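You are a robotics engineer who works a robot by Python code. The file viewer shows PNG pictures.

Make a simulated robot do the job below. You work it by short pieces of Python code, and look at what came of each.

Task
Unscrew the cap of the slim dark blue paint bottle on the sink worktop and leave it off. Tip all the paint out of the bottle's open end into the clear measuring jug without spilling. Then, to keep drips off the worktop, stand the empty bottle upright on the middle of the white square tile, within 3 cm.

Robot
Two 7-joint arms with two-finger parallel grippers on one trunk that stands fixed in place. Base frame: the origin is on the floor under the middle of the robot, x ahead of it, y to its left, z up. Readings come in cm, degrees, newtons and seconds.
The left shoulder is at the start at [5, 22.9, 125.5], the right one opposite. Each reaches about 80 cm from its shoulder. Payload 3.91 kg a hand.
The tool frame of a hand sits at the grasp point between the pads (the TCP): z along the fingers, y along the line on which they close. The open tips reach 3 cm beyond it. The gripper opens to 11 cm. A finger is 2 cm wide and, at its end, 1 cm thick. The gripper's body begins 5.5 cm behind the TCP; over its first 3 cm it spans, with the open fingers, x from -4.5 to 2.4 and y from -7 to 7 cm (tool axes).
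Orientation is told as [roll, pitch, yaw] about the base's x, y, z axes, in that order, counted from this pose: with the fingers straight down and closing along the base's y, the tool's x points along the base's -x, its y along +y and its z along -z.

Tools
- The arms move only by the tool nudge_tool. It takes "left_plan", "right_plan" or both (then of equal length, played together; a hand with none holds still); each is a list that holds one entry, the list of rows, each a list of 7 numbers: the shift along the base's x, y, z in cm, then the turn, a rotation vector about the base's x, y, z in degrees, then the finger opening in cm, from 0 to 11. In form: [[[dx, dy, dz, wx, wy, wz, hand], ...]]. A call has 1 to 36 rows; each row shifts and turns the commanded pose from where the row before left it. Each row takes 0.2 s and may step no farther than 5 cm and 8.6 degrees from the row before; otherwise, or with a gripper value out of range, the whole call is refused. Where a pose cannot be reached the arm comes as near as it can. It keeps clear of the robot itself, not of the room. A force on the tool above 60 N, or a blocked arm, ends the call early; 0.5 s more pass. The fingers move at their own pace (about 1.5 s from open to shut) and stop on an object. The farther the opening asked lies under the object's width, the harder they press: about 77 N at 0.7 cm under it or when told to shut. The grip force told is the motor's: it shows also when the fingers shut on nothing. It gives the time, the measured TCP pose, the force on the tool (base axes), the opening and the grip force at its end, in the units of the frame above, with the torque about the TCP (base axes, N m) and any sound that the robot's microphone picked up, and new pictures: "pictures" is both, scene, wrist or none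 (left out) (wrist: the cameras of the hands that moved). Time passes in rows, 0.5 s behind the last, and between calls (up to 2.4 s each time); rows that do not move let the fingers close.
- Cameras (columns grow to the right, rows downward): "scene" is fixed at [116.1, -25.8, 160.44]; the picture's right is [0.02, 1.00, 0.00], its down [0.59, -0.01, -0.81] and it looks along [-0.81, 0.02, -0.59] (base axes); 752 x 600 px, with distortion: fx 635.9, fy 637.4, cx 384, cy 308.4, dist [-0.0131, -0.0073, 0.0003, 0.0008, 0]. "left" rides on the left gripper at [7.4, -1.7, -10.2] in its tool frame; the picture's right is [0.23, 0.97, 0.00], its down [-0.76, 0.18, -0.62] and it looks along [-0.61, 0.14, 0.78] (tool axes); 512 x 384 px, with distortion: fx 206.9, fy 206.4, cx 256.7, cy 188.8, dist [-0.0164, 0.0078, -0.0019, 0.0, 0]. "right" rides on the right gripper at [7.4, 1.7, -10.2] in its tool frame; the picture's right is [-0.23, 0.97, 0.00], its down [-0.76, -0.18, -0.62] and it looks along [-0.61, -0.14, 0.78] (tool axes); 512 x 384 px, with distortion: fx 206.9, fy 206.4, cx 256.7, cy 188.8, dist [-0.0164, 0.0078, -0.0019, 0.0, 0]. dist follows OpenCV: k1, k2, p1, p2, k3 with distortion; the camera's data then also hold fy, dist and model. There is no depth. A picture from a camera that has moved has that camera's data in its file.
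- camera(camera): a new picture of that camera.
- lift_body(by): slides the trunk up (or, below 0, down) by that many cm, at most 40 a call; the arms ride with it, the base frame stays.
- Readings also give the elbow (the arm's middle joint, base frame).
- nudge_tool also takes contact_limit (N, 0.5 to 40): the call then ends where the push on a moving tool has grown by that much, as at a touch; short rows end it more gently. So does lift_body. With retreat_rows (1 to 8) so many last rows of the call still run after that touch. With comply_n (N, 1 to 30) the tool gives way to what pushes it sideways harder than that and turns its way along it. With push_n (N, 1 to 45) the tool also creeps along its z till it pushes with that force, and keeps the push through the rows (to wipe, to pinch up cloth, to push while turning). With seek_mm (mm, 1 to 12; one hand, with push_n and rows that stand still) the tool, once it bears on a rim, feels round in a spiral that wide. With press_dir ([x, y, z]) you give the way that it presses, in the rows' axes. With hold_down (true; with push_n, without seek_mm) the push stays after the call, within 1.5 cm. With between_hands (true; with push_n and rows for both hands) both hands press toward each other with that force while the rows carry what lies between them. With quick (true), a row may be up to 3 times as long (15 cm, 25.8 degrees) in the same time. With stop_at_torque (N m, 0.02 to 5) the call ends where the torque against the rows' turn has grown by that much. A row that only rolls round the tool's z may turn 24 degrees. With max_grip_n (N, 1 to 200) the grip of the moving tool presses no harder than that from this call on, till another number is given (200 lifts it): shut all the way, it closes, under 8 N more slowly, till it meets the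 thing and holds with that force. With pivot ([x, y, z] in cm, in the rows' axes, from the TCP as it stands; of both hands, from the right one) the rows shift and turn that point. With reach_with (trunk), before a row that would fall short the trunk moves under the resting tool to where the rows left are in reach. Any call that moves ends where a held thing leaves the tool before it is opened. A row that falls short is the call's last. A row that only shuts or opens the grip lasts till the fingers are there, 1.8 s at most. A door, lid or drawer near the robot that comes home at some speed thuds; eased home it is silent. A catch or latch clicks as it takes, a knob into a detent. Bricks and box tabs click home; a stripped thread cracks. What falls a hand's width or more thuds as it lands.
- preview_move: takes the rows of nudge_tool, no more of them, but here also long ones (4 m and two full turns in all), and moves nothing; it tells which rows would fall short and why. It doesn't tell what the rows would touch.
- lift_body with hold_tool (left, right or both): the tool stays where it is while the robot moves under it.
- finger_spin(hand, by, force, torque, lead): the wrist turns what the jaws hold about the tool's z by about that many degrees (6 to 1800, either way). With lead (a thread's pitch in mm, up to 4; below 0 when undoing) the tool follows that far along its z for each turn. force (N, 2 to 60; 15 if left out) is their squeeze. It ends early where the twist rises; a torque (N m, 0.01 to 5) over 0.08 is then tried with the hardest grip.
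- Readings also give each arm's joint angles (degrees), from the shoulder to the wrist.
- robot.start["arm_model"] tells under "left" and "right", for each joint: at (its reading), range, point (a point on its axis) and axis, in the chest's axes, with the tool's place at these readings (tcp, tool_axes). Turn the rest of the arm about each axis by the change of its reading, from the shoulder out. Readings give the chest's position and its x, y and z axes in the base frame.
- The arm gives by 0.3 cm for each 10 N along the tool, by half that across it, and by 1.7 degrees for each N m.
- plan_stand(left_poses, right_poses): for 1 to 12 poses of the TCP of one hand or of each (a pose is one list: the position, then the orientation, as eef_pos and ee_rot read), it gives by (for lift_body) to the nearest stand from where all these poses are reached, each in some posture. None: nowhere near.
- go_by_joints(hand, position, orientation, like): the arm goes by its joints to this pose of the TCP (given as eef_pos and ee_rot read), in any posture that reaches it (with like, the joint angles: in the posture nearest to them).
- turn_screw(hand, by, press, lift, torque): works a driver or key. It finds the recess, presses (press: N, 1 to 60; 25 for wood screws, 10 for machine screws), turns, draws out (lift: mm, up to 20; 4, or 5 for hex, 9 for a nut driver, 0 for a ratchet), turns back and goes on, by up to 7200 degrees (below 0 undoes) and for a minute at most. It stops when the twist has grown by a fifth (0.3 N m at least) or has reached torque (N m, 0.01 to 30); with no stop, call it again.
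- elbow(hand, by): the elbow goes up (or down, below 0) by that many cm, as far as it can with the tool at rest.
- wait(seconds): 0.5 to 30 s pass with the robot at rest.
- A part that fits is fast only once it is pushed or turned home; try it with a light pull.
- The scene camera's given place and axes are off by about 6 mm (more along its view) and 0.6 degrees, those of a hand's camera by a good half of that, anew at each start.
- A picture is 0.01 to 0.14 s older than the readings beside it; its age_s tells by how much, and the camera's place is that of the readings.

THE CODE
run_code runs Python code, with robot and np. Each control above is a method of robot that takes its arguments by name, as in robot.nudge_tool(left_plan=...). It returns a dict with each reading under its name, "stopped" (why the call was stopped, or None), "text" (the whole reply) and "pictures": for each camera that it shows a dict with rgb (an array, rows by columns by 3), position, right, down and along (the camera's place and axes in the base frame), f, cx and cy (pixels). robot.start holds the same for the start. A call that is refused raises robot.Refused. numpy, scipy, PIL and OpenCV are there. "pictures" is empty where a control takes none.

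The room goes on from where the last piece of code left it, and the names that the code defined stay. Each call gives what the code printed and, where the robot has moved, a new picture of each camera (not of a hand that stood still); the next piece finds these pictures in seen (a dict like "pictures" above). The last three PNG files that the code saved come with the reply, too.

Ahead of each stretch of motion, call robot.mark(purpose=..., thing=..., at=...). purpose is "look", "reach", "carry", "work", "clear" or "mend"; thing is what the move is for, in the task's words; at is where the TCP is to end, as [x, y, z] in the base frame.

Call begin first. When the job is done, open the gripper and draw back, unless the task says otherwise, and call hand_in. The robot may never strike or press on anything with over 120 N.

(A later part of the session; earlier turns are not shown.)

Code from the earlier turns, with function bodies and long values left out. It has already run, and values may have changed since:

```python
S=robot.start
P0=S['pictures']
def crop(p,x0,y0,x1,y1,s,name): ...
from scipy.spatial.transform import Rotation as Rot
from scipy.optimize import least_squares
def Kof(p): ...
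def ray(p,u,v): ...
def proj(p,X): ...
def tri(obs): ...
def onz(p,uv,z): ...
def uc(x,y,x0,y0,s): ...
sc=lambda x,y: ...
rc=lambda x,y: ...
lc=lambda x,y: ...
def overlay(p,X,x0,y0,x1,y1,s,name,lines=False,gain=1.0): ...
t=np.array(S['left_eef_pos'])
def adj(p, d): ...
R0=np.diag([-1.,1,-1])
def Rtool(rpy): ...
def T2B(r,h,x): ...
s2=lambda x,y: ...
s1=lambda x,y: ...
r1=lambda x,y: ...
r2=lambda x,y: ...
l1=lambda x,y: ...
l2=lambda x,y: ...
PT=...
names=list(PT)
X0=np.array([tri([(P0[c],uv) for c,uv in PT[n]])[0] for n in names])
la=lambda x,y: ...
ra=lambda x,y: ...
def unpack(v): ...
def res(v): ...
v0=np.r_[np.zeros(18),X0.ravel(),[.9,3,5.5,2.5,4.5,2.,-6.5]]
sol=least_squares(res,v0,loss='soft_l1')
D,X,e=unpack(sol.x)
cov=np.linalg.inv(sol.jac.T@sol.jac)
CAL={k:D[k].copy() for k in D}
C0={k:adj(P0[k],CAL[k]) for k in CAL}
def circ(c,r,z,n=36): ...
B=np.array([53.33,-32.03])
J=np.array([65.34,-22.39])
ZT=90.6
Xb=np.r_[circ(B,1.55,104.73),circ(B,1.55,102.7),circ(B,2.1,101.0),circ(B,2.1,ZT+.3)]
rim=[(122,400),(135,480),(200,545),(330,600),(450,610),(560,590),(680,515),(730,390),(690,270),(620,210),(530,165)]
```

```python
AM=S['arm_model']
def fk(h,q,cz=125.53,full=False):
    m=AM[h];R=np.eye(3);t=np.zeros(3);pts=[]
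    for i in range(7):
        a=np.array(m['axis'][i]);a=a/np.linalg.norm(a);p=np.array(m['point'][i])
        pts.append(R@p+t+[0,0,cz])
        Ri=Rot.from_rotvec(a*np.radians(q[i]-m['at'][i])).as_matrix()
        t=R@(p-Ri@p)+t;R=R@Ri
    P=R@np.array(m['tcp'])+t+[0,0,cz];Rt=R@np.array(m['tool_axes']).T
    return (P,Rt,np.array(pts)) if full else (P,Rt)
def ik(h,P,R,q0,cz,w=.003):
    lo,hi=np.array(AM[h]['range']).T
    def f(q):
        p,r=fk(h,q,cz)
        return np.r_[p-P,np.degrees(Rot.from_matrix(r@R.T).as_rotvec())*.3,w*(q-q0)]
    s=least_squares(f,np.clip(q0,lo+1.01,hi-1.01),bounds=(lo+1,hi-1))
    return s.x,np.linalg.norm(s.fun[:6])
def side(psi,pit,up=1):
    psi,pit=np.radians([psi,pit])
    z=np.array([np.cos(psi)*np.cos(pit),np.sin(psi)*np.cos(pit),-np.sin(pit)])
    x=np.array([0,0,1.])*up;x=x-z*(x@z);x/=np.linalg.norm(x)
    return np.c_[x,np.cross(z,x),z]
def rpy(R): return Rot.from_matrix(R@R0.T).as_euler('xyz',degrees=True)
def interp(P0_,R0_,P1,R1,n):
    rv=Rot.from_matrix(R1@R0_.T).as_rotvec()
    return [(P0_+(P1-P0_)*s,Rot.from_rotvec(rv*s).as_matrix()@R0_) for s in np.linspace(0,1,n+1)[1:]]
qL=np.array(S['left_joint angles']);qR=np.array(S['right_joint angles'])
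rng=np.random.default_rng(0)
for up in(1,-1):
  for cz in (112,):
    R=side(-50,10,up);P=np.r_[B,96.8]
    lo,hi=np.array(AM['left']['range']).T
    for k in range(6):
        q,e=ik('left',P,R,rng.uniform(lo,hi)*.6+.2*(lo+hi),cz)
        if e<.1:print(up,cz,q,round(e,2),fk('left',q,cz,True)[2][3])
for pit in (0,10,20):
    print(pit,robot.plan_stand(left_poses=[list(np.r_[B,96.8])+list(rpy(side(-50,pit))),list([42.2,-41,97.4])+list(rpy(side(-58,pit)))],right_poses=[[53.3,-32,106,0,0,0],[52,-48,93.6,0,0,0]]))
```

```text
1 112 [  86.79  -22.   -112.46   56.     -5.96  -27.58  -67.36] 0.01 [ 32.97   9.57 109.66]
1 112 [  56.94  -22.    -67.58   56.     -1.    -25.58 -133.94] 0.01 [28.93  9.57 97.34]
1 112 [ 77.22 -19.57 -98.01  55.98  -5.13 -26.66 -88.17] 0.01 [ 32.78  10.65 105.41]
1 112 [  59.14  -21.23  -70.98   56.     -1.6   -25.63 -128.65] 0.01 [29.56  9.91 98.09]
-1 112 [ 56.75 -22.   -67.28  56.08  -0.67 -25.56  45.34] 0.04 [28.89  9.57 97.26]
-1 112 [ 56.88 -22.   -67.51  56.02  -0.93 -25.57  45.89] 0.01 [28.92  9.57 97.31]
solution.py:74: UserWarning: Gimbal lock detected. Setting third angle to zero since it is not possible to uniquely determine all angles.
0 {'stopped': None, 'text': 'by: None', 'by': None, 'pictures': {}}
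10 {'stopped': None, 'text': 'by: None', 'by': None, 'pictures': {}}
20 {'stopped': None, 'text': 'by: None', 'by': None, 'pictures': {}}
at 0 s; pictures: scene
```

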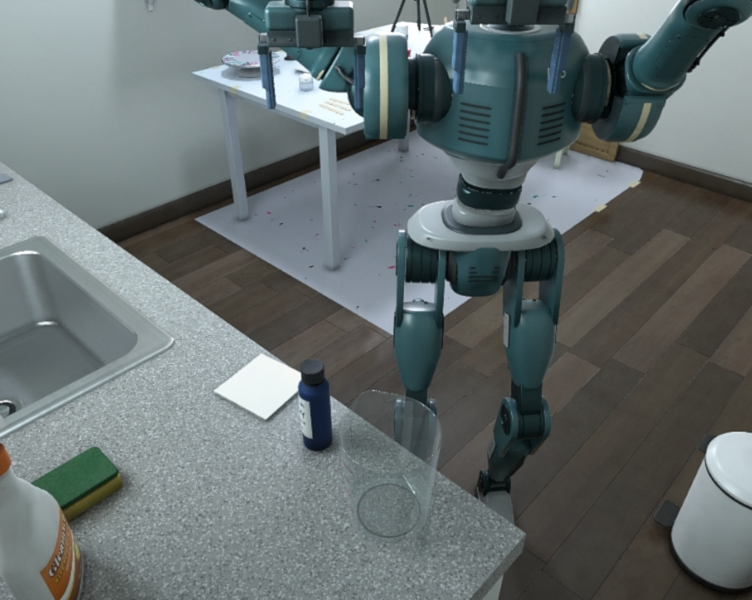

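```python
import warnings;warnings.filterwarnings('ignore')
def pose(P,R): return [float(a) for a in P]+[float(a) for a in rpy(R)]
for psi in(-45,-55,-65):
  for pit in (5,15,25):
    print(psi,pit,robot.plan_stand(left_poses=[pose(np.r_[B,96.8],side(psi,pit))])['by'],
      robot.plan_stand(left_poses=[pose(np.r_[B,96.8],side(psi,pit))],right_poses=[[53.3,-32,106,0,0,0],[52,-48,93.6,0,0,0]])['by'])
print('tile left',[robot.plan_stand(left_poses=[pose([42,-39.5,97.4],side(psi,2))])['by'] for psi in(-70,-78,-85)])
print('right',robot.plan_stand(right_poses=[[53.3,-32,106,0,0,0],[52,-48,93.6,0,0,0]])['by'])
def swivel(h,P,R,cz,seeds=25):
    lo,hi=np.array(AM[h]['range']).T;out=[]
    for k in range(seeds):
        q,e=ik(h,P,R,rng.uniform(lo,hi)*.8+.1*(lo+hi),cz,w=.0005)
        if e<.05: out.append(q)
    return out
for cz in (108,113,118):
  for psi,pit in((-50,10),(-55,15),(-60,15),(-55,25)):
    o=swivel('left',np.r_[B,96.8],side(psi,pit),cz,10)
    if o:
        q=max(o,key=lambda q:q[1]);print(cz,psi,pit,q,fk('left',q,cz,True)[2][3])
```

```text
-45 5 -20.0 -20.0
-45 15 -20.0 -10.0
-45 25 -20.0 -20.0
-55 5 -20.0 -20.0
-55 15 -20.0 -10.0
-55 25 -20.0 -10.0
-65 5 -20.0 -20.0
-65 15 -20.0 -10.0
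-65 25 -20.0 -10.0
tile left [None, -30.0, None]
right 0.0
108 -50 10 [  78.55  -18.48  -91.15   59.15    4.11  -28.61 -101.36] [ 33.19  11.17 102.25]
108 -55 15 [  83.12  -17.79  -93.67   57.9  -157.03   23.12   65.99] [ 33.69  11.52 104.41]
108 -60 15 [  79.7   -16.83  -88.19   56.45   35.78  -18.83 -134.7 ] [ 33.64  12.01 102.86]
108 -55 25 [  85.62  -20.1   -90.46   53.98 -130.62   29.83   41.23] [ 33.35  10.37 105.81]
113 -50 10 [  64.94  -19.87  -81.64   54.96   -5.23  -24.99 -111.57] [ 30.93  10.5  101.2 ]
113 -55 15 [  64.37  -19.7   -75.81   54.3    18.42  -23.5  -139.73] [ 30.94  10.62 101.1 ]
113 -60 15 [  78.15  -18.09  -96.98   52.77   19.6   -13.11 -114.11] [ 33.19  11.39 106.83]
113 -55 25 [  82.13  -20.98  -96.65   51.53 -136.14   24.61   47.92] [ 32.94   9.94 108.9 ]
118 -50 10 [  58.99  -21.73  -81.59   48.16  -18.51  -19.74 -103.58] [ 29.21   9.58 103.79]
118 -55 15 [  60.14  -21.06  -78.22   48.19   10.89  -17.15 -134.56] [ 29.69   9.93 104.3 ]
118 -60 15 [  67.86  -19.8   -90.78   46.48 -163.      9.74   54.78] [ 31.38  10.51 107.24]
at 0 s; pictures: scene
```

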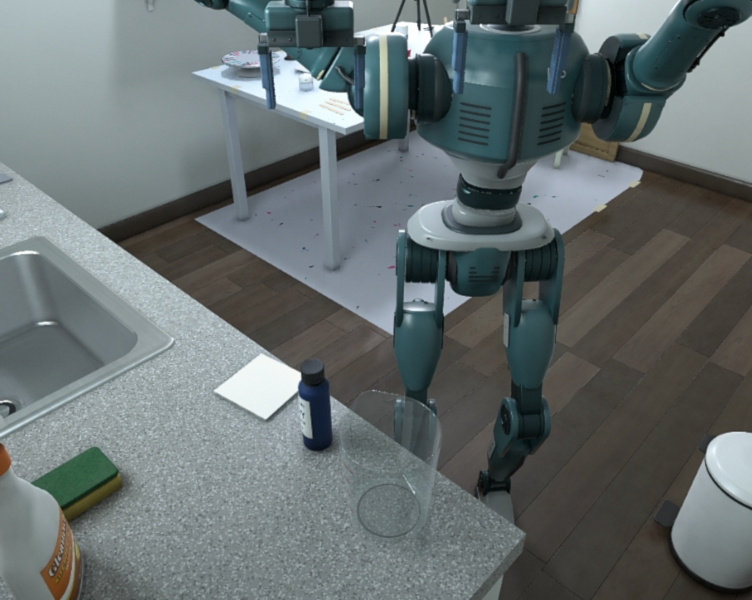

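```python
cz=125.53-17
RL=side(-50,10);GL=np.r_[B,97.5]
preL=GL-RL[:,2]*10
qg,e=ik('left',GL,RL,np.array([78.5,-18.5,-91,59,4,-28,-101]),cz);print(qg,e)
qp,e=ik('left',preL,RL,qg,cz);print(qp,e,preL,fk('left',qp,cz,True)[2][3])
for s in np.linspace(0,1,9):
    P,R,pts=fk('left',qL+(qp-qL)*s,cz,True);print(round(s,2),P,R[:,2],pts[3])
# right arm stages
def down(yaw): return Rtool([0,0,yaw])
q=qR.copy();P,R=fk('right',q,cz)
for s in np.linspace(0,1,13)[1:]:
    q,e=ik('right',P+(np.r_[B,110]-P)*s,down(-170*s),q,cz)
print('cap',q,e,fk('right',q,cz,True)[2][3])
q,e=ik('right',np.array([52,-48,93.6]),down(-180),q,cz);print('capdown',q,e)
for psi in(-10,10,25):
  for o in swivel('right',np.r_[B,96.8],side(psi,10),cz,8): print(psi,o,fk('right',o,cz,True)[2][3])
```

```text
[  78.88  -18.46  -91.25   59.26    4.45  -28.69 -101.31] 7.327389198627441e-05
[  79.33   -1.83  -90.6    92.66    3.68  -45.46 -100.33] 0.0013728758797862388 [ 47.   -24.49  99.24] [ 35.39  19.91 102.78]
0.0 [ 34.57  -6.84 120.39] [ 0. -0. -1.] [ 28.47  20.65 128.76]
0.12 [ 33.58 -13.17 116.86] [-0.18 -0.3  -0.94] [ 30.59  20.56 126.  ]
0.25 [ 32.44 -18.82 115.35] [-0.32 -0.56 -0.76] [ 32.38  20.46 123.02]
0.38 [ 32.32 -23.39 115.26] [-0.38 -0.77 -0.51] [ 33.82  20.37 119.86]
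0.5 [ 33.9  -26.62 115.45] [-0.31 -0.92 -0.24] [ 34.9   20.27 116.56]
0.62 [ 37.14 -28.39 114.62] [-0.13 -0.99 -0.03] [ 35.6   20.18 113.15]
0.75 [ 41.24 -28.62 111.76] [ 0.14 -0.99  0.06] [ 35.92  20.09 109.69]
0.88 [ 44.96 -27.3  106.49] [ 0.42 -0.91  0.  ] [ 35.85  20.   106.22]
1.0 [ 47.   -24.49  99.24] [ 0.63 -0.75 -0.17] [ 35.39  19.91 102.78]
cap [-43.21 146.    42.25  66.25 -49.67  91.73   6.56] 0.0016419881234531343 [ 24.19 -39.12 126.8 ]
capdown [-54.71 129.27  33.26  65.61 -57.99  75.69  -0.22] 0.0007976960926770779
-10 [ 51.07  69.96 -63.76 125.26  -5.98 -62.67 -93.44] [ 15.13 -51.41 101.48]
-10 [ 15.6   -7.06  16.44 125.26   2.54 -59.12 167.2 ] [ 15.15 -19.65  79.35]
-10 [ 47.4   69.27 -59.53 125.26  -5.93 -62.52 -95.11] [ 14.95 -51.28 100.76]
-10 [-43.94 143.72   8.18 125.26  -4.18 -68.27 -31.25] [ 23.88 -41.02 125.27]
10 [ 124.22  -11.29  146.    121.18  155.66   84.28 -144.94] [ 31.25 -17.93 124.38]
10 [-65.   102.44  45.05 121.2  -19.28 -33.08 -68.21] [ 12.91 -52.87 110.65]
10 [ 73.23  80.85 -88.89 121.21 -10.59 -30.87 -83.76] [ 11.62 -53.19 106.57]
10 [ 48.43  79.74 -61.87 121.21  -5.51 -30.25 -92.37] [ 11.06 -53.09 104.42]
10 [  21.94   73.9   -31.08  121.21    4.64  -30.19 -109.31] [ 10.18 -52.4  100.27]
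10 [   8.13   31.22    8.18  121.18 -144.28   48.39    2.19] [ 10.69 -39.21  82.71]
10 [-38.82 143.3   -5.31 121.2  -36.91 -55.96 -12.37] [ 22.07 -41.58 126.56]
10 [  24.44   74.95  -34.23  121.21    3.12  -30.1  -106.76] [ 10.29 -52.55 100.89]
25 [  43.04   81.96  -55.43  113.79    4.03   -5.79 -103.46] [  9.9  -53.37 104.94]
25 [ 58.42  82.96 -72.21 113.79 -16.81  -6.04 -81.07] [ 10.17 -53.43 106.07]
25 [  33.71  -10.97   44.96  113.75 -138.67   92.98  -54.08] [ 23.22 -18.39  83.78]
25 [ 125.5     0.3   146.    113.77  134.18   88.02 -149.42] [ 31.2  -24.19 125.18]
25 [ 77.48  83.26 -92.71 113.78 -33.99  -7.07 -62.3 ] [ 10.47 -53.45 107.22]
25 [-46.68 104.33  23.96 113.77 -64.78 -16.93 -23.2 ] [ 12.41 -52.74 113.  ]
25 [ 16.13  15.34  23.34 113.8   58.54 -67.83 147.02] [ 15.02 -31.87  80.52]
at 0 s; pictures: none, as the robot has not moved
```

```python
robot.mark(purpose='reach',thing='slim dark blue paint bottle',at=[53.3,-32.0,97.5])
r=robot.lift_body(by=-15);print(r['text'])
def cur(r,h): return np.array(r[h+'_eef_pos'],float),Rtool(r[h+'_ee_rot'])
def rows_from(P,R,poses,ops):
    rows=[]
    if np.isscalar(ops): ops=[ops]*len(poses)
    for (p,q),o in zip(poses,ops):
        rows.append([float(a) for a in np.r_[p-P,np.degrees(Rot.from_matrix(q@R.T).as_rotvec()),o]]);P,R=p,q
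    return rows
P,R=cur(r,'left')
ps=interp(P,R,preL,RL,24)+interp(preL,RL,GL,RL,4)
print(np.degrees(Rot.from_matrix(RL@R.T).as_rotvec()))
pv=robot.preview_move(left_plan=[rows_from(P,R,ps,8)]);print(pv)
```

```text
t: 2.4
left_eef_pos: [34.59, -6.74, 122.33]
left_ee_rot: [-0.1, 0.0, 0.0]
left_contact_force: [0.8, 0.3, 0.1]
left_wrist_torque: [0.03, 0.01, -0.02]
left_gripper_width: 11.0
left_gripper_force: 0.1
left_joint angles: [130.1, -0.5, -81.2, 70.9, -52.9, 108.3, -99.2]
left_elbow: [28.29, 20.53, 130.73]
right_eef_pos: [27.13, -31.55, 118.06]
right_ee_rot: [0.0, 0.1, -0.1]
right_contact_force: [-0.1, -0.9, -0.7]
right_wrist_torque: [0.04, 0.01, -0.02]
right_gripper_width: 10.99
right_gripper_force: 0.1
right_joint angles: [9.9, 123.2, 27.7, 116.4, -42.0, 103.8, -141.8]
right_elbow: [4.05, -48.5, 128.62]
trunk travel left (down, up): [-32.5, 17.8]
chest position: [-0.05, 0.06, 110.58]
chest axes: [[1.0, 0.0, 0.0001], [0.0, 1.0, 0.0], [-0.0001, 0.0, 1.0]]
[-87.5   40.91 104.3 ]
{'stopped': None, 'text': 'every row is in reach', 'every row is in reach': '', 'pictures': {}}
at 2 s; pictures: scene, right, left
```

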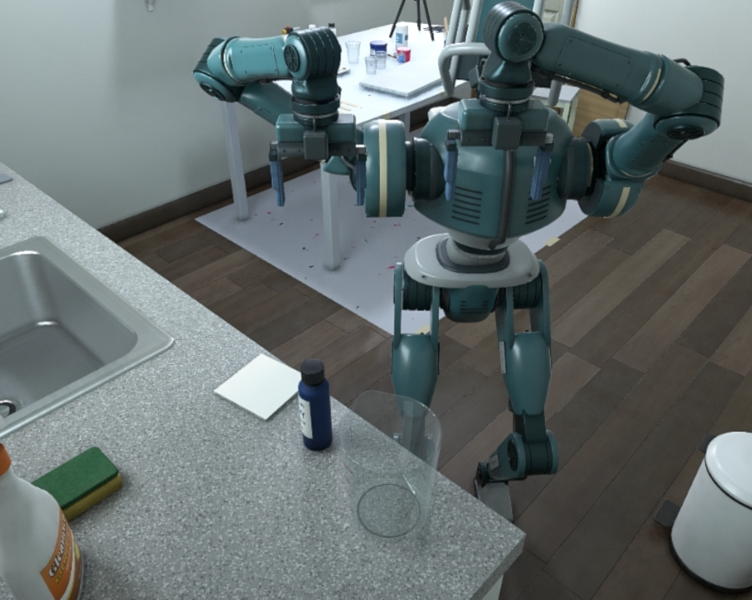

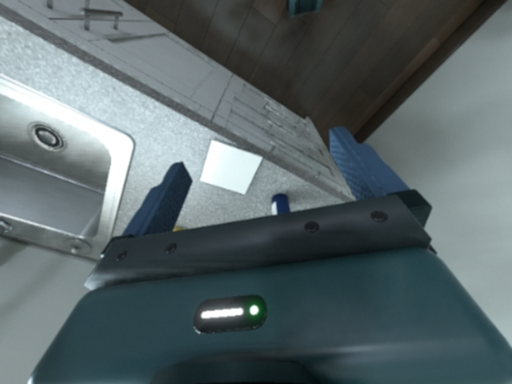

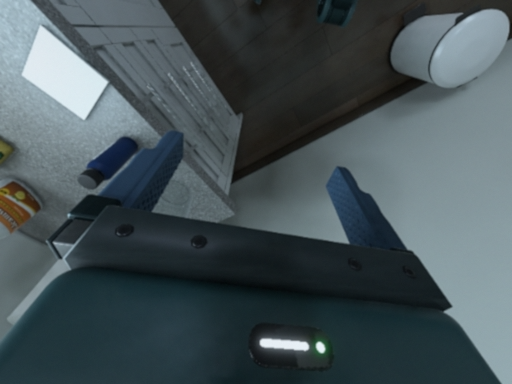

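```python
cz=110.55
P,R=cur(r,'left');q=np.array(r['left_joint angles'])
for i,(p,Rr) in enumerate(ps):
    q,e=ik('left',p,Rr,q,cz,w=.01)
    if i%3==0 or i==len(ps)-1:print(i,q,round(e,2),fk('left',q,cz,True)[2][[3,5]].ravel())
def rollR(R,psi,th):
    ax=np.array([np.cos(np.radians(psi)),np.sin(np.radians(psi)),0])
    return Rot.from_rotvec(-ax*np.radians(th)).as_matrix()@R
P,R=cur(r,'right')
for yawc,up,pit,psi in[(0,-1,15,-15),(-90,-1,15,-15),(-180,-1,15,-15),(-180,1,10,-15),(-180,1,10,5)]:
    Rg=side(psi,pit,up);G=np.r_[B,98]
    ch=interp(P,R,np.r_[B,110],down(yawc*.999),3)+[(np.r_[B,106],down(yawc*.999)),(np.r_[B,110],down(yawc*.999)),(np.array([52,-48,104]),down(yawc*.999)),(np.array([52,-48,93.6]),down(yawc*.999)),(np.array([50,-46,102]),down(yawc*.999))]
    ch+=interp(*ch[-1],G-10*Rg[:,2],Rg,3)+[(G,Rg),(G+[0,0,8],Rg)]
    Rp=side(0,pit,up)
    for th in (30,60,90,120,150): ch.append((np.array([65.3,-22.4-6.5*np.sin(np.radians(th))-(3 if th<80 else 0),110+(3 if th>100 else 0)]),rollR(Rp,0,th)))
    ch+=[(np.array([62,-32,110]),rollR(Rp,0,60)),(np.array([42.2,-41,103]),side(-10,pit,up)),(np.array([42.2,-41,98.6]),side(-10,pit,up))]
    try: print(yawc,up,pit,psi,robot.preview_move(right_plan=[rows_from(P,R,ch,8)])['text'])
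    except robot.Refused as ex: print('ref',ex)
```

```text
0 [128.29   0.64 -81.55  72.04 -52.3  104.4  -94.93] 0.0 [ 29.17  21.27 130.    35.62  -6.23 140.32]
3 [122.98   4.05 -82.63  76.41 -51.86  91.2  -82.54] 0.0 [ 30.92  23.11 127.68  38.12  -4.64 136.74]
6 [117.85   7.73 -84.31  82.35 -53.59  75.96 -70.21] 0.0 [ 32.31  25.1  125.2   39.66  -3.15 132.39]
9 [113.42  10.84 -87.36  88.76 -57.85  58.88 -56.79] 0.01 [ 33.25  26.77 122.89  40.25  -2.12 127.42]
12 [111.04  12.3  -93.3   94.49 -65.61  39.73 -39.69] 0.01 [ 33.71  27.55 121.47  39.97  -1.85 122.02]
15 [ 115.      9.58 -106.4    98.29  -83.85   16.56   -6.94] 0.05 [ 33.24  26.17 123.09  39.05  -2.58 116.46]
18 [  91.06    8.62  -90.38   99.32 -135.14   30.88   33.39] 0.02 [ 35.95  25.57 111.11  37.58  -4.45 110.93]
21 [  72.25    2.39  -81.26   96.34 -162.72   40.98   49.89] 0.01 [ 34.68  22.22 101.37  35.98  -7.5  105.73]
24 [  37.01  -19.03  -46.28   83.46 -163.     41.04    1.4 ] 1.95 [ 23.47  11.42  88.36  38.66 -10.55 102.14]
27 [  58.28  -22.    -61.99   56.88 -163.     26.76   26.16] 1.44 [ 29.38   9.65  96.58  42.8  -16.8  101.54]
0 -1 15 -15 right hand would fall short: row 6, 7, 11, 12, 13, 16, 17, 18, 19, 20 (row 6: joint 1, 7 at its end (1 is at the shoulder); short by 2.6 cm and 0.0 degrees; another posture of the arm reaches the last pose; with reach_with the robot looks for a place from which the rows are in reach)
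-90 -1 15 -15 right hand would fall short: row 11, 12, 13, 16, 17, 18, 19, 20, 21 (row 11: joint 2, 4, 5 at its end (1 is at the shoulder); short by 1.0 cm and 6.0 degrees; another posture of the arm reaches the last pose; with reach_with the robot looks for a place from which the rows are in reach)
-180 -1 15 -15 right hand would fall short: row 11, 12, 13, 16, 17, 18, 19, 20, 21 (row 11: joint 2, 4, 5 at its end (1 is at the shoulder); short by 0.8 cm and 8.0 degrees; another posture of the arm reaches the last pose; with reach_with the robot looks for a place from which the rows are in reach)
-180 1 10 -15 right hand would fall short: row 11, 12, 13, 14, 15, 16, 17, 18, 19, 20, 21 (row 11: joint 4, 5 at its end (1 is at the shoulder); short by 2.8 cm and 13.0 degrees; another posture of the arm reaches the last pose; with reach_with the robot looks for a place from which the rows are in reach)
-180 1 10 5 right hand would fall short: row 14, 15, 16, 17, 18, 19, 20, 21 (row 14: joint 5 at its end (1 is at the shoulder); short by 0.8 cm and 2.0 degrees; another posture of the arm reaches the last pose; with reach_with the robot looks for a place from which the rows are in reach)
at 2 s; pictures: scene
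```

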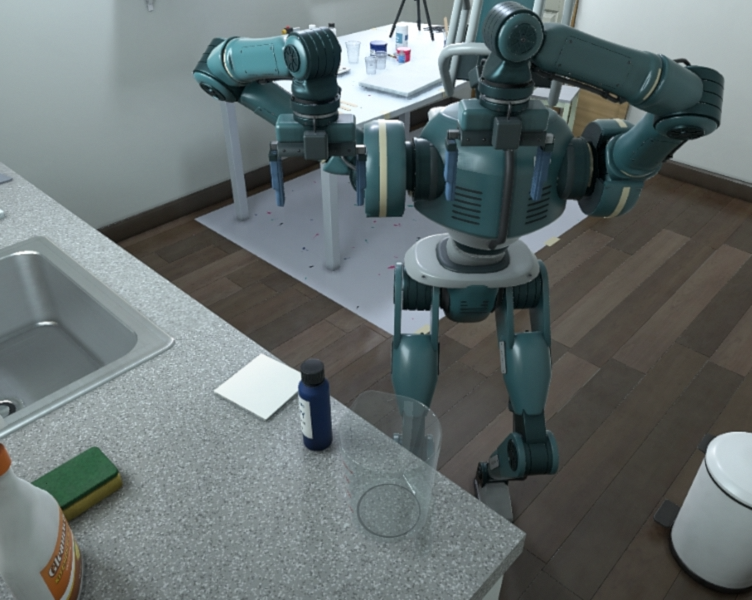

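```python
from scipy.spatial import cKDTree
def box(x0,x1,y0,y1,z0,z1,s=.7):
    g=np.meshgrid(*[np.linspace(a,b,max(2,int((b-a)/s)+2)) for a,b in((x0,x1),(y0,y1),(z0,z1))]);return np.stack([a.ravel() for a in g],1)
def handpts(h,op):
    cy=1.7 if h=='right' else -1.7
    return np.r_[box(-1,1,op/2,op/2+1,0,3),box(-1,1,-op/2-1,-op/2,0,3),box(-1,1,op/2,op/2+1.5,-7,0),box(-1,1,-op/2-1.5,-op/2,-7,0),box(-2.4,2.4,-6,6,-11,-5.5),box(-4.5,-2,-1.7,1.7,-10,-5.5),
      box(3,9.8,cy-2.5,cy+2.5,-13.5,-8.7),box(-3.6,3.6,-3.6,3.6,-23,-11,1.2)]
def W(h,P,R,op): return handpts(h,op)@R.T+P
qL1=np.array(r['left_joint angles']);qR1=np.array(r['right_joint angles'])
qg,e=ik('left',GL,RL,np.array([74,-18.5,-88,59,2,-28,-103]),cz);print(qg,e)
qp,e=ik('left',preL,RL,qg,cz);print(qp,e)
for nm,(PR,RR,op) in {'now':(*cur(r,'right'),11),'hover':(np.r_[B,110],down(-180),5),'hover90':(np.r_[B,110],down(-90),5),'off':(np.r_[B+[0,-4],112],down(-180),5)}.items():
    T=cKDTree(W('right',PR,RR,op));out=[]
    for s in np.linspace(0,1,17):
        P_,R_=fk('left',qL1+(qp-qL1)*s,cz);out.append(T.query(W('left',P_,R_,11))[0].min())
    print(nm,np.round(out,1))
# right arm: grasp with the camera under, then pour and tile
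for psi in(-20,-10,0):
    Rg=side(psi,15,-1);G=np.r_[B,98]
    q,e=ik('right',G-9*Rg[:,2],Rg,np.array([30,70,-40,130,0,-60,80.]),cz);print(psi,'pre',q,round(e,2),fk('right',q,cz,True)[2][3])
    q,e=ik('right',G,Rg,q,cz);print('  g',q,round(e,2))
    Rp=side(0,15,-1)
    for th in (30,60,90,120,150):
        q,e=ik('right',np.array([65.3,-22.4-6.5*np.sin(np.radians(th))-(3 if th<80 else 0),110+(3 if th>100 else 0)]),rollR(Rp,0,th),q,cz)
    print('  p',q,round(e,2))
    for th in (120,90,60,30,0):
        q,e=ik('right',np.array([63,-30,110]),rollR(Rp,0,th),q,cz)
    q,e=ik('right',np.array([42.2,-41,98.6]),side(psi,15,-1),q,cz);print('  t',q,round(e,2))
    q,e=ik('right',np.array([42.2,-41,98.6])-7*Rg[:,2]+[0,0,3],side(psi,15,-1),q,cz);print('  back',q,round(e,2))
```

```text
[  74.1   -18.78  -88.76   57.86    0.55  -27.66 -103.66] 0.00010380817246200051
[  73.73   -1.84  -88.74   91.79    0.45  -44.64 -103.55] 0.0013985993731744834
now [12.   9.   5.9  3.8  3.3  3.8  3.4  2.9  2.7  3.5  4.5  5.8  7.2  9.  10.9 12.6 14.5]
hover [19.7 18.2 16.8 15.5 14.4 13.2 12.  10.7  9.4  7.4  5.1  3.   0.9  1.6  1.2  3.9  9. ]
hover90 [18.7 17.3 16.  14.7 13.4 12.1 10.7  9.4  7.7  5.7  3.5  1.5  0.1  1.7  3.4  6.2  8.9]
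off [22.3 20.5 18.9 17.5 16.3 15.1 13.8 12.5 10.8  8.7  6.2  4.2  3.6  3.5  4.9  8.3 12.2]
-20 pre [ 34.42  60.28 -43.55 142.31  -4.38 -92.75  74.38] 0.0 [ 15.56 -49.14  97.7 ]
  g [ 37.2   57.32 -43.93 124.13  -3.74 -77.55  73.21] 0.0
  p [ 85.41  49.72 -87.22 100.79 -18.21 -59.55 -51.17] 0.0
  t [ 48.63  97.92 -69.41 140.85  -4.28 -63.05 101.61] 0.01
  back [ 34.55 121.89 -52.92 143.    -0.2  -36.21 115.28] 5.8
-10 pre [ 28.23  75.24 -38.7  143.     1.92 -72.55  80.09] 0.41 [ 10.69 -52.56 103.26]
  g [ 34.49  64.46 -42.03 124.95   1.51 -63.35  72.73] 0.0
  p [ 85.89  49.74 -87.85 100.79 -18.13 -59.65 -50.82] 0.0
  t [ 57.41 103.72 -79.16 138.77  -8.78 -45.63 102.46] 0.01
  back [ 52.6  124.3  -71.93 143.   -14.75 -23.78 116.57] 3.56
0 pre [ 28.46  91.8  -42.99 141.83   0.6  -50.59  90.94] 0.0 [  6.47 -53.93 110.9 ]
  g [ 37.95  72.82 -47.51 123.87   5.51 -47.67  74.75] 0.0
  p [ 89.76  49.72 -92.96 100.79 -17.49 -60.44 -47.99] 0.0
  t [ 75.74 107.6  -95.05 135.02  -8.71 -27.64  96.19] 0.01
  back [ 68.11 126.39 -83.23 143.    -5.73 -14.77  99.5 ] 0.95
at 2 s; pictures: none, as the robot has not moved
```

```python
robot.mark(purpose='reach',thing='slim dark blue paint bottle',at=[53.3,-32.0,97.5])
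try:
    r=robot.go_by_joints(hand='left',position=[float(a) for a in preL],orientation=[float(a) for a in rpy(RL)],like=[float(a) for a in qp]);print(r['text'])
except robot.Refused as ex: print('refused',ex)
```

```text
t: 6.3
left_eef_pos: [46.87, -24.54, 99.16]
left_ee_rot: [1.3, 80.0, 131.4]
left_contact_force: [0.4, 0.0, -0.1]
left_wrist_torque: [0.01, -0.03, -0.01]
left_gripper_width: 11.0
left_gripper_force: 0.1
left_joint angles: [75.3, -1.9, -90.0, 91.9, 0.5, -44.9, -101.3]
left_elbow: [35.21, 19.81, 102.32]
right_eef_pos: [27.15, -31.56, 118.01]
right_ee_rot: [0.0, 0.1, -0.1]
right_contact_force: [-0.2, 0.0, -0.6]
right_wrist_torque: [0.02, -0.02, -0.02]
right_gripper_width: 10.99
right_gripper_force: 0.1
right_joint angles: [9.9, 123.4, 27.8, 116.1, -41.8, 104.0, -141.9]
right_elbow: [3.75, -48.35, 128.27]
trunk travel left (down, up): [-32.5, 17.8]
chest position: [-0.02, -0.03, 110.25]
chest axes: [[1.0, 0.0, 0.0], [0.0, 1.0, 0.0], [0.0, 0.0, 1.0]]
at 6 s; pictures: scene, left
```

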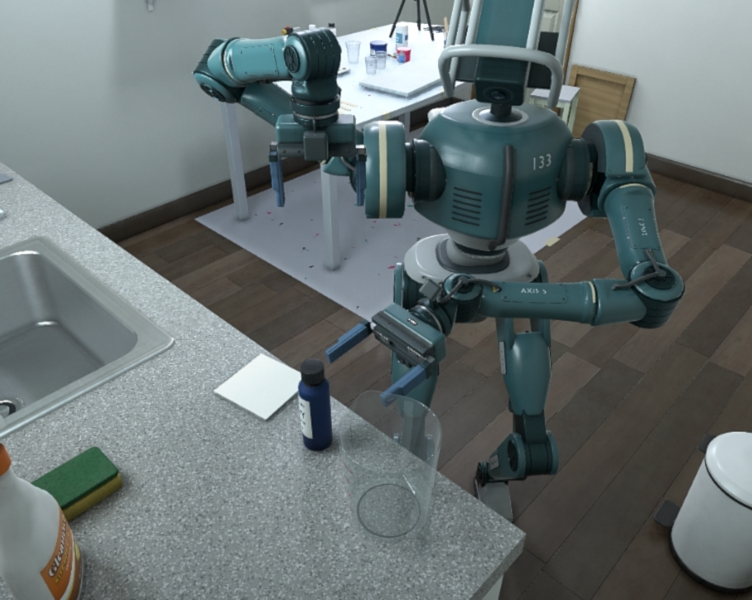

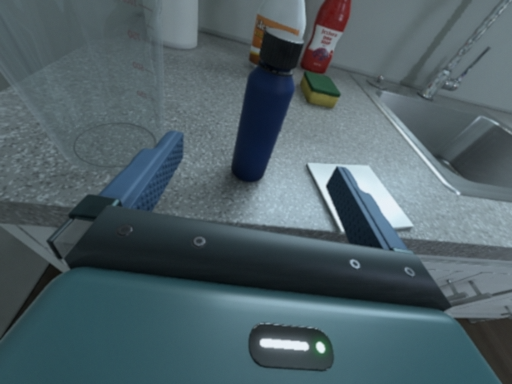

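```python
P1=dict(seen);r_1=r
CL=adj(P1['left'],CAL['left']);CS=adj(P1['scene'],CAL['scene'])
Xb=np.r_[circ(B,1.52,104.73),circ(B,1.52,103.0),circ(B,2.1,101.0),circ(B,2.1,ZT+.3)]
overlay(CL,Xb,200,10,350,200,6,'a.png',gain=1.6)
overlay(CL,np.r_[circ(J,4.03,90.7),circ(J,5.9,105.4)],0,0,220,200,5,'b.png',gain=1.4)
Xh=np.array([T2B(r,'left',[x,y,3]) for x in(-.92,.92) for y in(-6.55,-5.55,5.55,6.55)]+[T2B(r,'left',[7.4,-1.7,-10.2])])
overlay(CS,Xh,290,260,490,430,6,'c.png',gain=1.4)
```

```text
at 6 s; pictures: a.png, b.png, c.png
```

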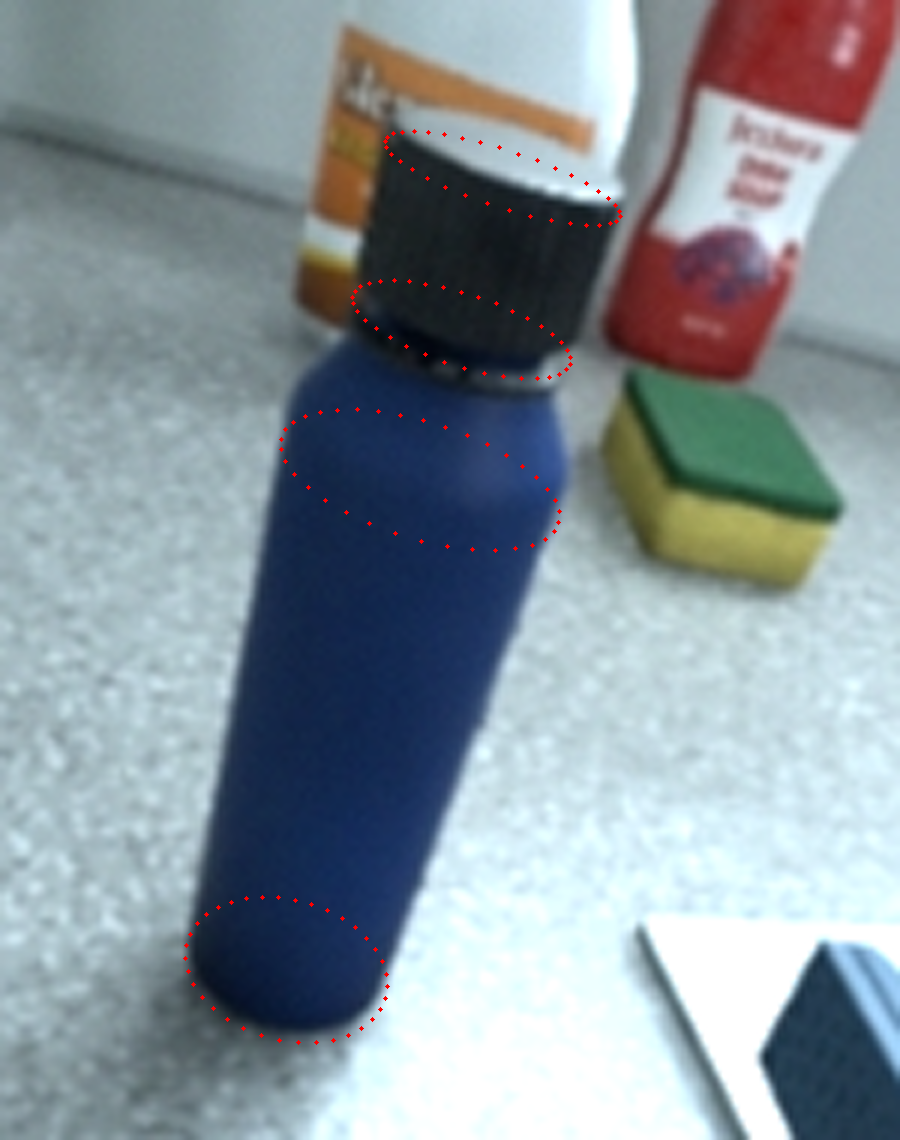

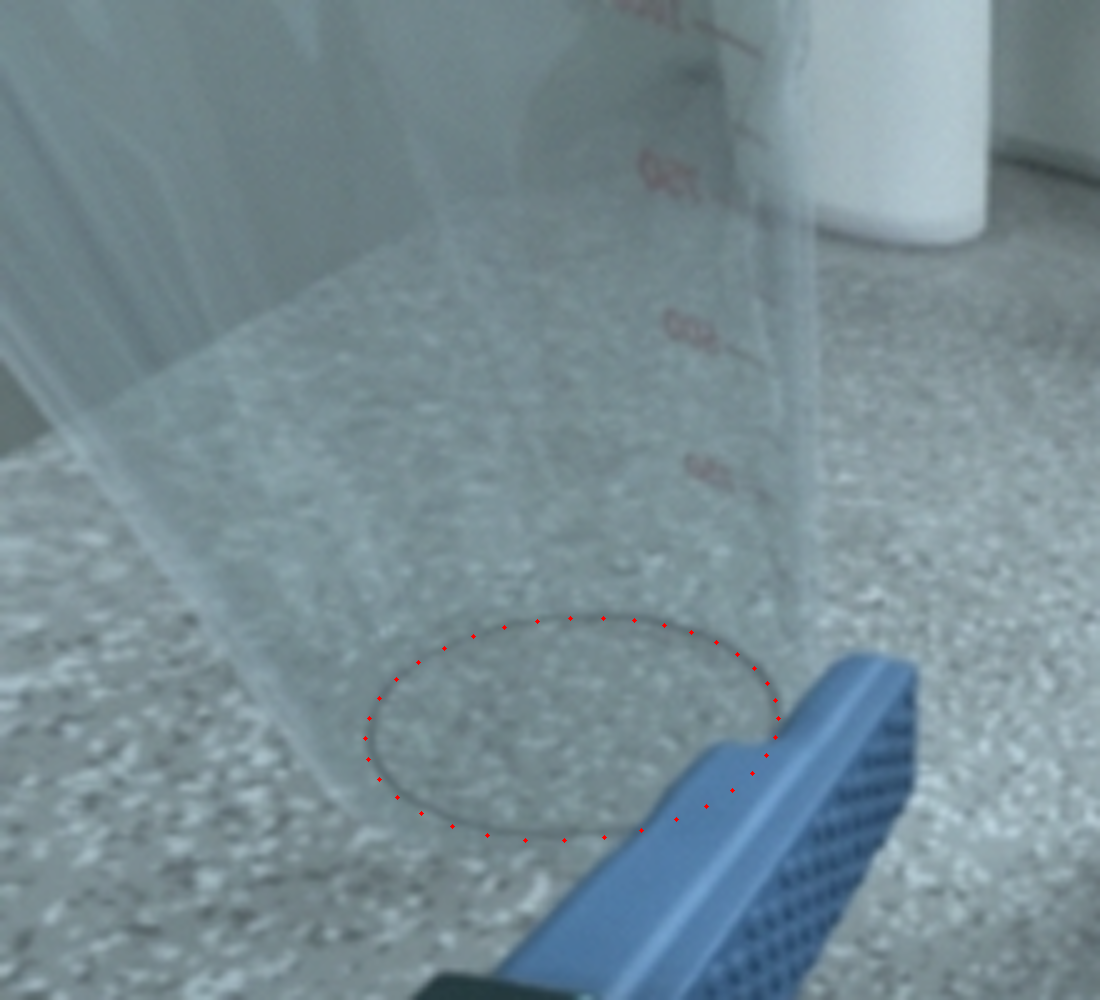

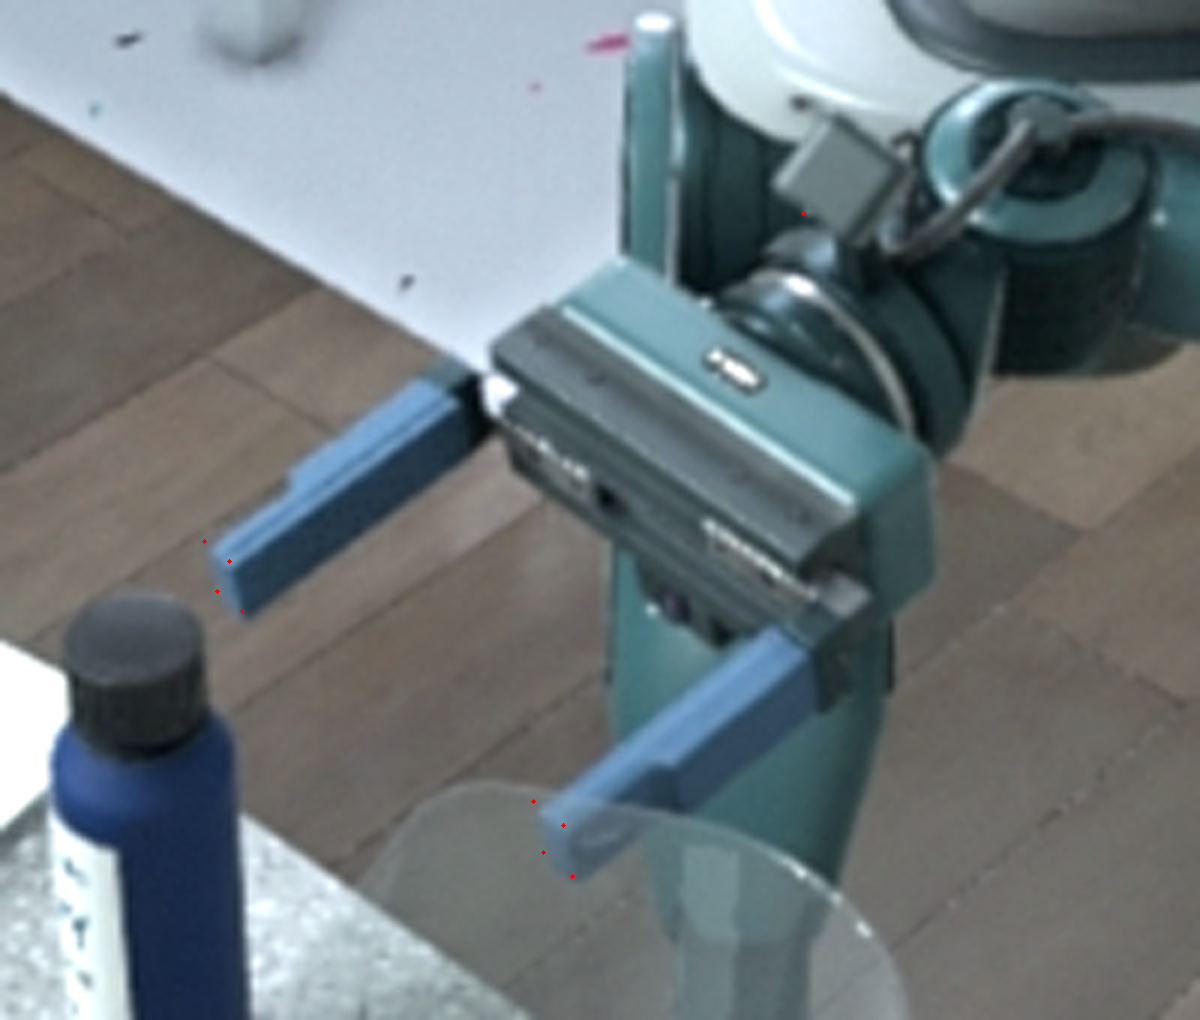

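```python
overlay(CL,X[:4],290,145,430,245,8,'a.png',gain=1.0)
overlay(CL,[],250,15,320,85,14,'b.png',gain=1.8)
```

```text
at 6 s; pictures: a.png, b.png
```

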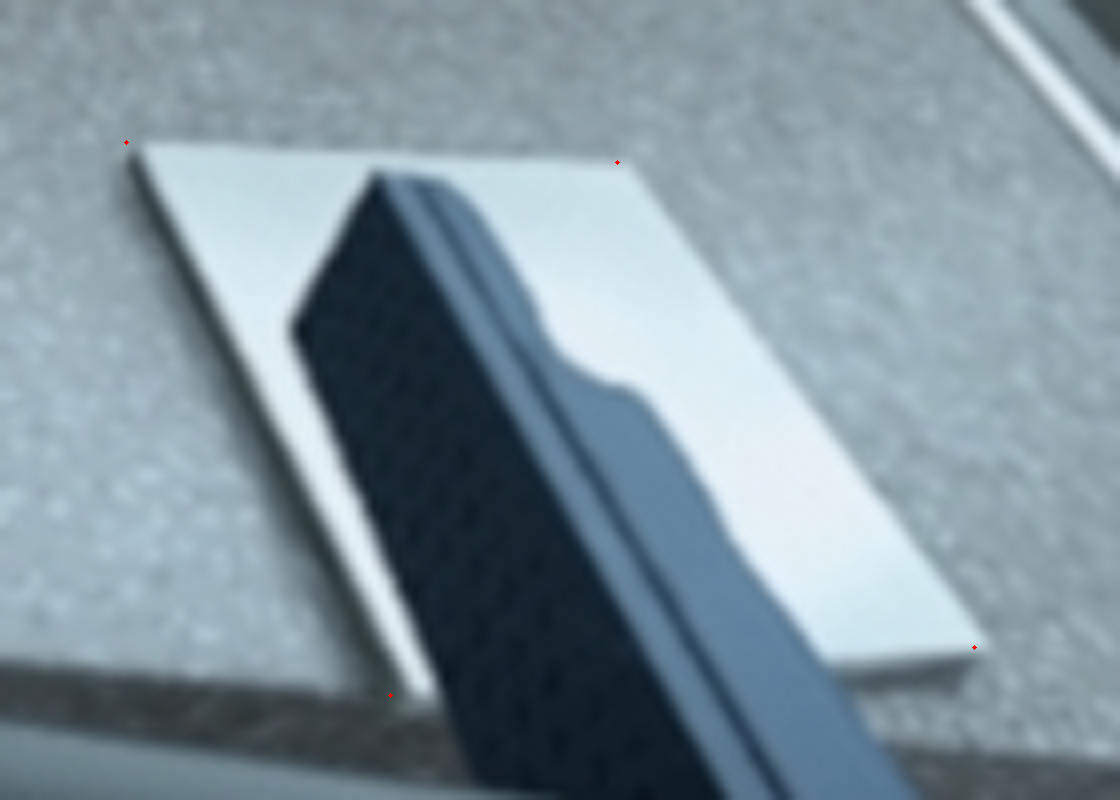

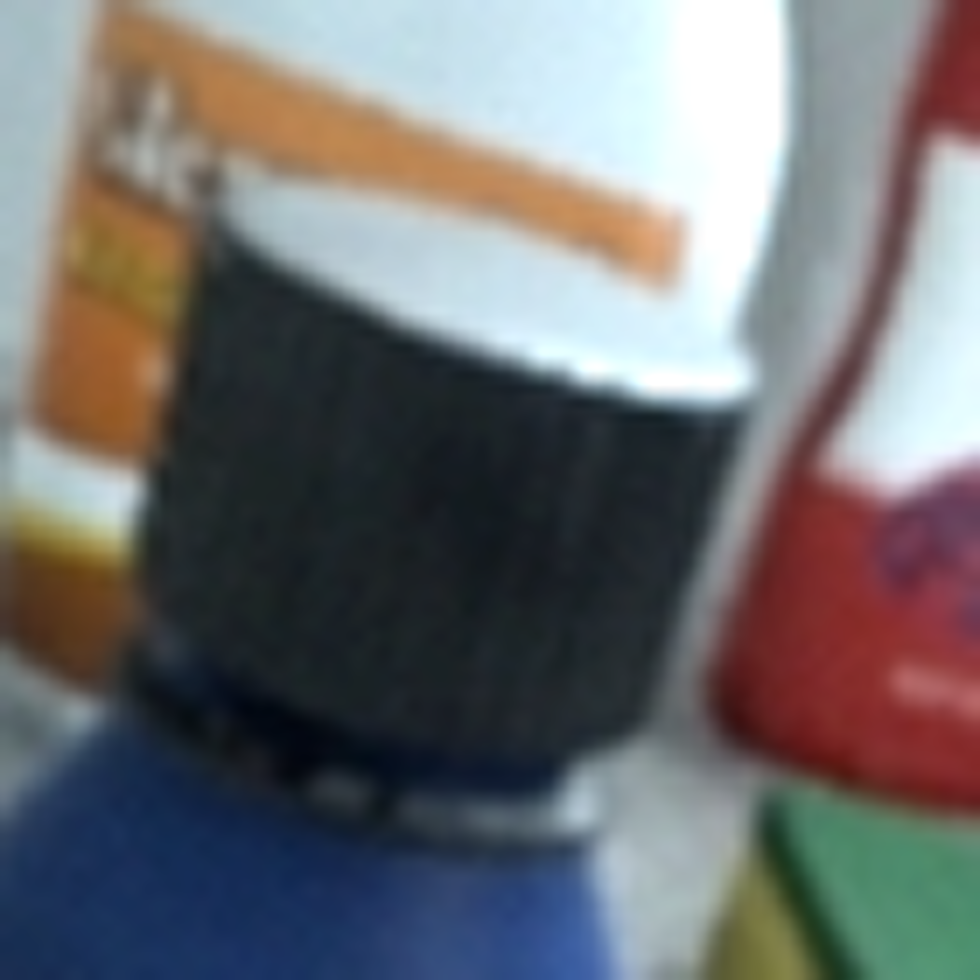

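```python
EX={'t_far':uc(133,142,290,145,8),'t_left':uc(627,161,290,145,8),'t_near':uc(990,645,290,145,8),'t_r':uc(408,700,290,145,8),'cap':uc(484,290,250,15,14)}
def res2(v):
    D,X,e=unpack(v);rr=list(res(v));c=adj(P1['left'],D['left']);cs=adj(P1['scene'],D['scene'])
    for n,uv in EX.items(): rr+=list((proj(c,X[names.index(n)])[0]-uv)/.6)
    rr+=list((proj(cs,T2B(r_1,'left',[0,e[2],e[1]]))[0]-uc(240,592,290,260,6))/.8)
    return np.array(rr)
sol=least_squares(res2,sol.x,loss='soft_l1')
D,X,e=unpack(sol.x);print(D,e);print(sol.cost,res2(sol.x)[-12:])
for n,x in zip(names,X):print(n,x)
CAL={k:D[k].copy() for k in D};TILE=X[:4].mean(0);print(TILE)
CL=adj(P1['left'],CAL['left']);CS=adj(P1['scene'],CAL['scene'])
B=X[4,:2].copy();ZC=X[4,2];J=X[5,:2].copy()
Xb=np.r_[circ(B,1.52,ZC),circ(B,1.52,ZC-1.7),circ(B,1.45,ZC-2.1),circ(B,2.1,101.4),circ(B,2.1,ZT+.5)]
overlay(CL,Xb,200,10,350,200,6,'a.png',gain=1.6)
overlay(adj(P0['scene'],CAL['scene']),Xb,280,350,350,460,9,'b.png',gain=1.5)
```

```text
{'scene': array([ 0.28,  0.1 ,  0.82, -0.13,  0.94, -0.06]), 'left': array([-0.16, -0.09,  0.02,  0.33, -0.4 , -0.22]), 'right': array([ 0.23,  0.14, -0.58, -0.29, -0.01,  0.25])} [ 0.92  2.98  5.52  2.49  4.54  2.3  -6.29]
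15.736079084209372 [ 0.26 -0.22  0.06 -0.21 -0.    0.3  -0.52 -0.34  0.2   0.32 -0.75  0.02]
t_near [ 34.64 -42.17  91.38]
t_left [ 43.31 -48.5   91.37]
t_far [ 49.54 -39.76  91.37]
t_r [ 40.84 -33.42  91.38]
cap [ 53.31 -31.98 104.91]
jugb [ 65.19 -22.39  90.69]
corner [69.34 -5.61 90.81]
sp [ 60.54 -57.3   93.78]
sp2 [ 56.17 -61.51  93.79]
[ 42.08 -40.96  91.38]
at 6 s; pictures: a.png, b.png
```

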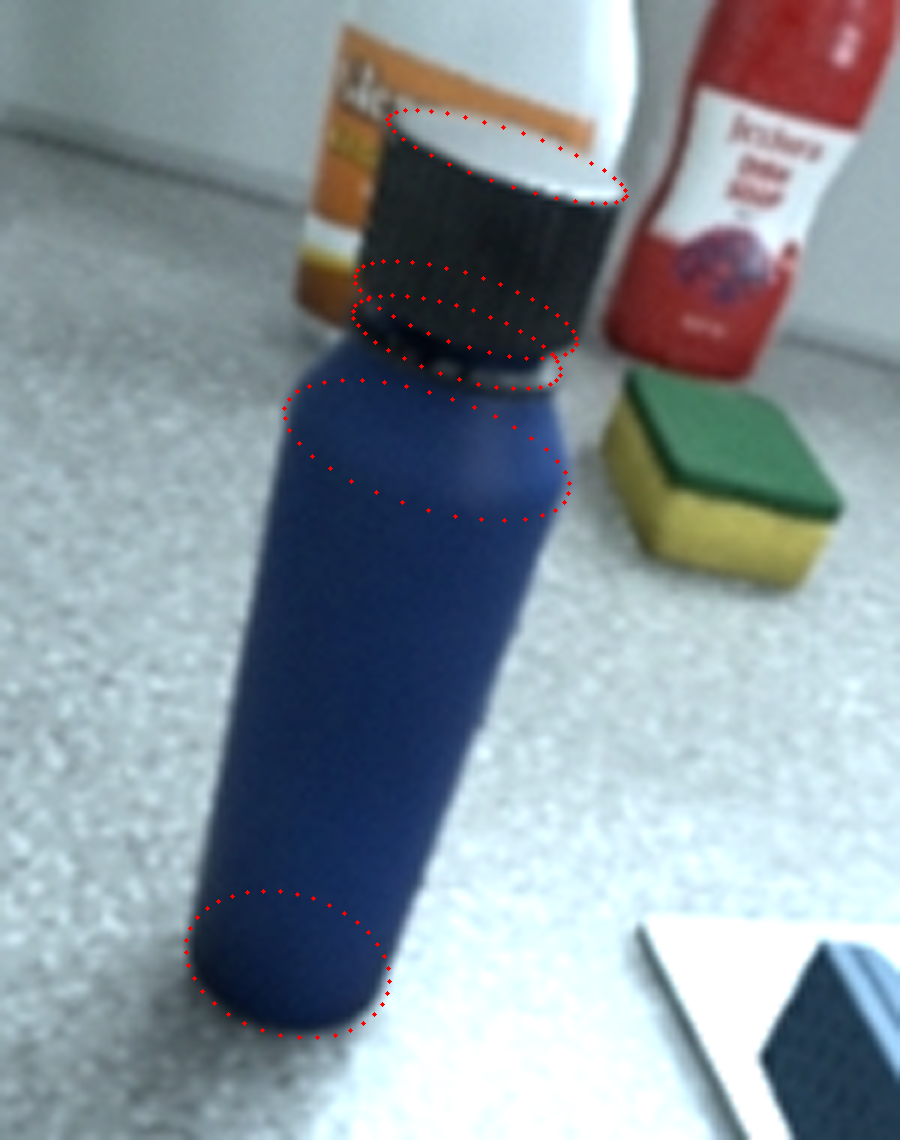

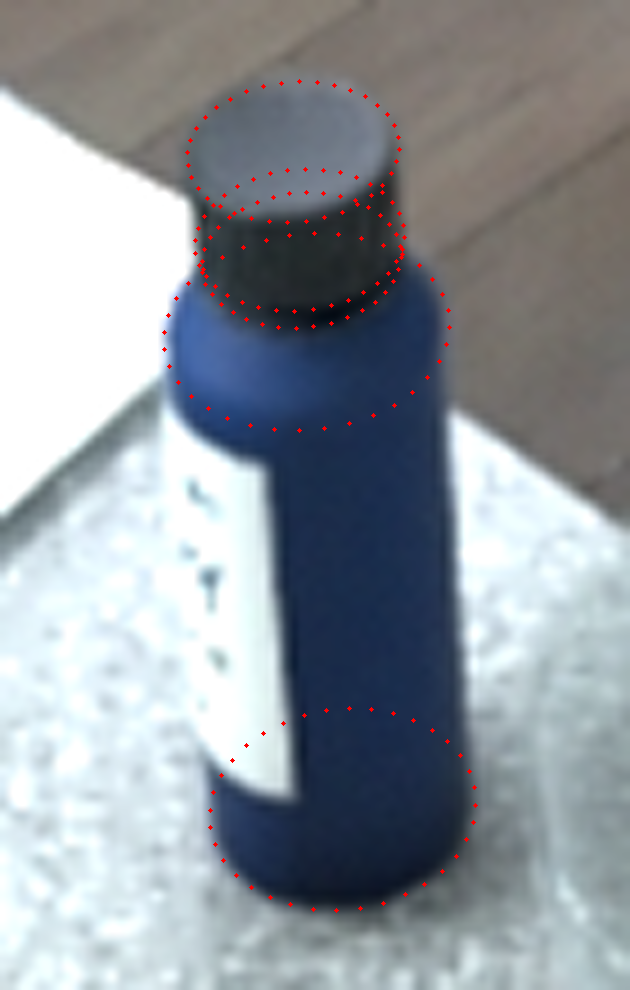

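```python
def ease(n,a=.25):
    t=(np.arange(n)+.5)/n;v=np.minimum(1,np.minimum(t,1-t)/a+.15);return np.cumsum(v)/v.sum()
def seg(Pa,Ra,Pb,Rb,n,a=.25,rv=None):
    if rv is None: rv=Rot.from_matrix(Rb@Ra.T).as_rotvec()
    return [(Pa+(np.array(Pb)-Pa)*s,Rot.from_rotvec(rv*s).as_matrix()@Ra) for s in ease(n,a)]
ZT=90.8
GL=np.r_[B,97.5]
PL,RLc=cur(r,'left');PR,RRc=cur(r,'right')
N=24
lp=seg(PL,RLc,GL,RL,12)+[(GL,RL)]*(N-12)
lo=list(np.linspace(10.5,6.5,8))+[6.5]*5+[0]*(N-13)
rp=seg(PR,RRc,np.r_[B,109.5],down(-170),N,.15)
ro=list(np.linspace(10.5,5,12))+[5]*(N-12)
Lr=rows_from(PL,RLc,lp,lo);Rr=rows_from(PR,RRc,rp,ro)
print(max(np.linalg.norm(a[3:6]) for a in Rr))
pv=robot.preview_move(left_plan=[Lr],right_plan=[Rr]);print(pv['text'])
print('clear',np.round([cKDTree(W('left',*a,7)).query(W('right',*b,7))[0].min() for a,b in zip(lp,rp)],1))
if pv['text'].startswith('every row'):
    robot.mark(purpose='reach',thing='slim dark blue paint bottle and its cap',at=[float(B[0]),float(B[1]),97.5])
    r=robot.nudge_tool(left_plan=[Lr],right_plan=[Rr],max_grip_n=45);print(r['text'])
```

```text
7.939252516625467
every row is in reach
clear [15.  14.4 13.6 12.5 11.4 10.5  9.6  8.6  7.6  6.8  6.   5.3  4.7  4.7  4.9  5.3  4.4  3.   1.6  0.4  1.1  1.7  2.   2.2]
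t: 11.5
left_eef_pos: [53.38, -31.89, 97.59]
left_ee_rot: [-1.3, 79.9, 128.6]
left_contact_force: [-0.5, 1.3, 1.1]
left_wrist_torque: [-0.03, 0.04, 0.0]
left_gripper_width: 4.14
left_gripper_force: 40.7
left_joint angles: [75.5, -18.6, -90.6, 57.9, 0.8, -27.5, -101.5]
left_elbow: [32.91, 10.91, 103.14]
right_eef_pos: [53.31, -32.04, 109.49]
right_ee_rot: [0.0, -0.4, -169.8]
right_contact_force: [0.4, 0.3, 0.0]
right_wrist_torque: [0.0, 0.02, -0.03]
right_gripper_width: 5.02
right_gripper_force: 0.0
right_joint angles: [-45.1, 144.3, 42.7, 69.4, -51.4, 89.0, 7.9]
right_elbow: [24.32, -39.88, 127.85]
left joints allow a turn about the tool's z of: [110.0, -50.0]
right joints allow a turn about the tool's z of: [160.0, -180.0]
trunk travel left (down, up): [-32.5, 17.8]
chest position: [0.02, -0.07, 110.61]
chest axes: [[1.0, 0.0, 0.0001], [0.0, 1.0, -0.0001], [-0.0001, 0.0001, 1.0]]
at 12 s; pictures: scene, right, left
```

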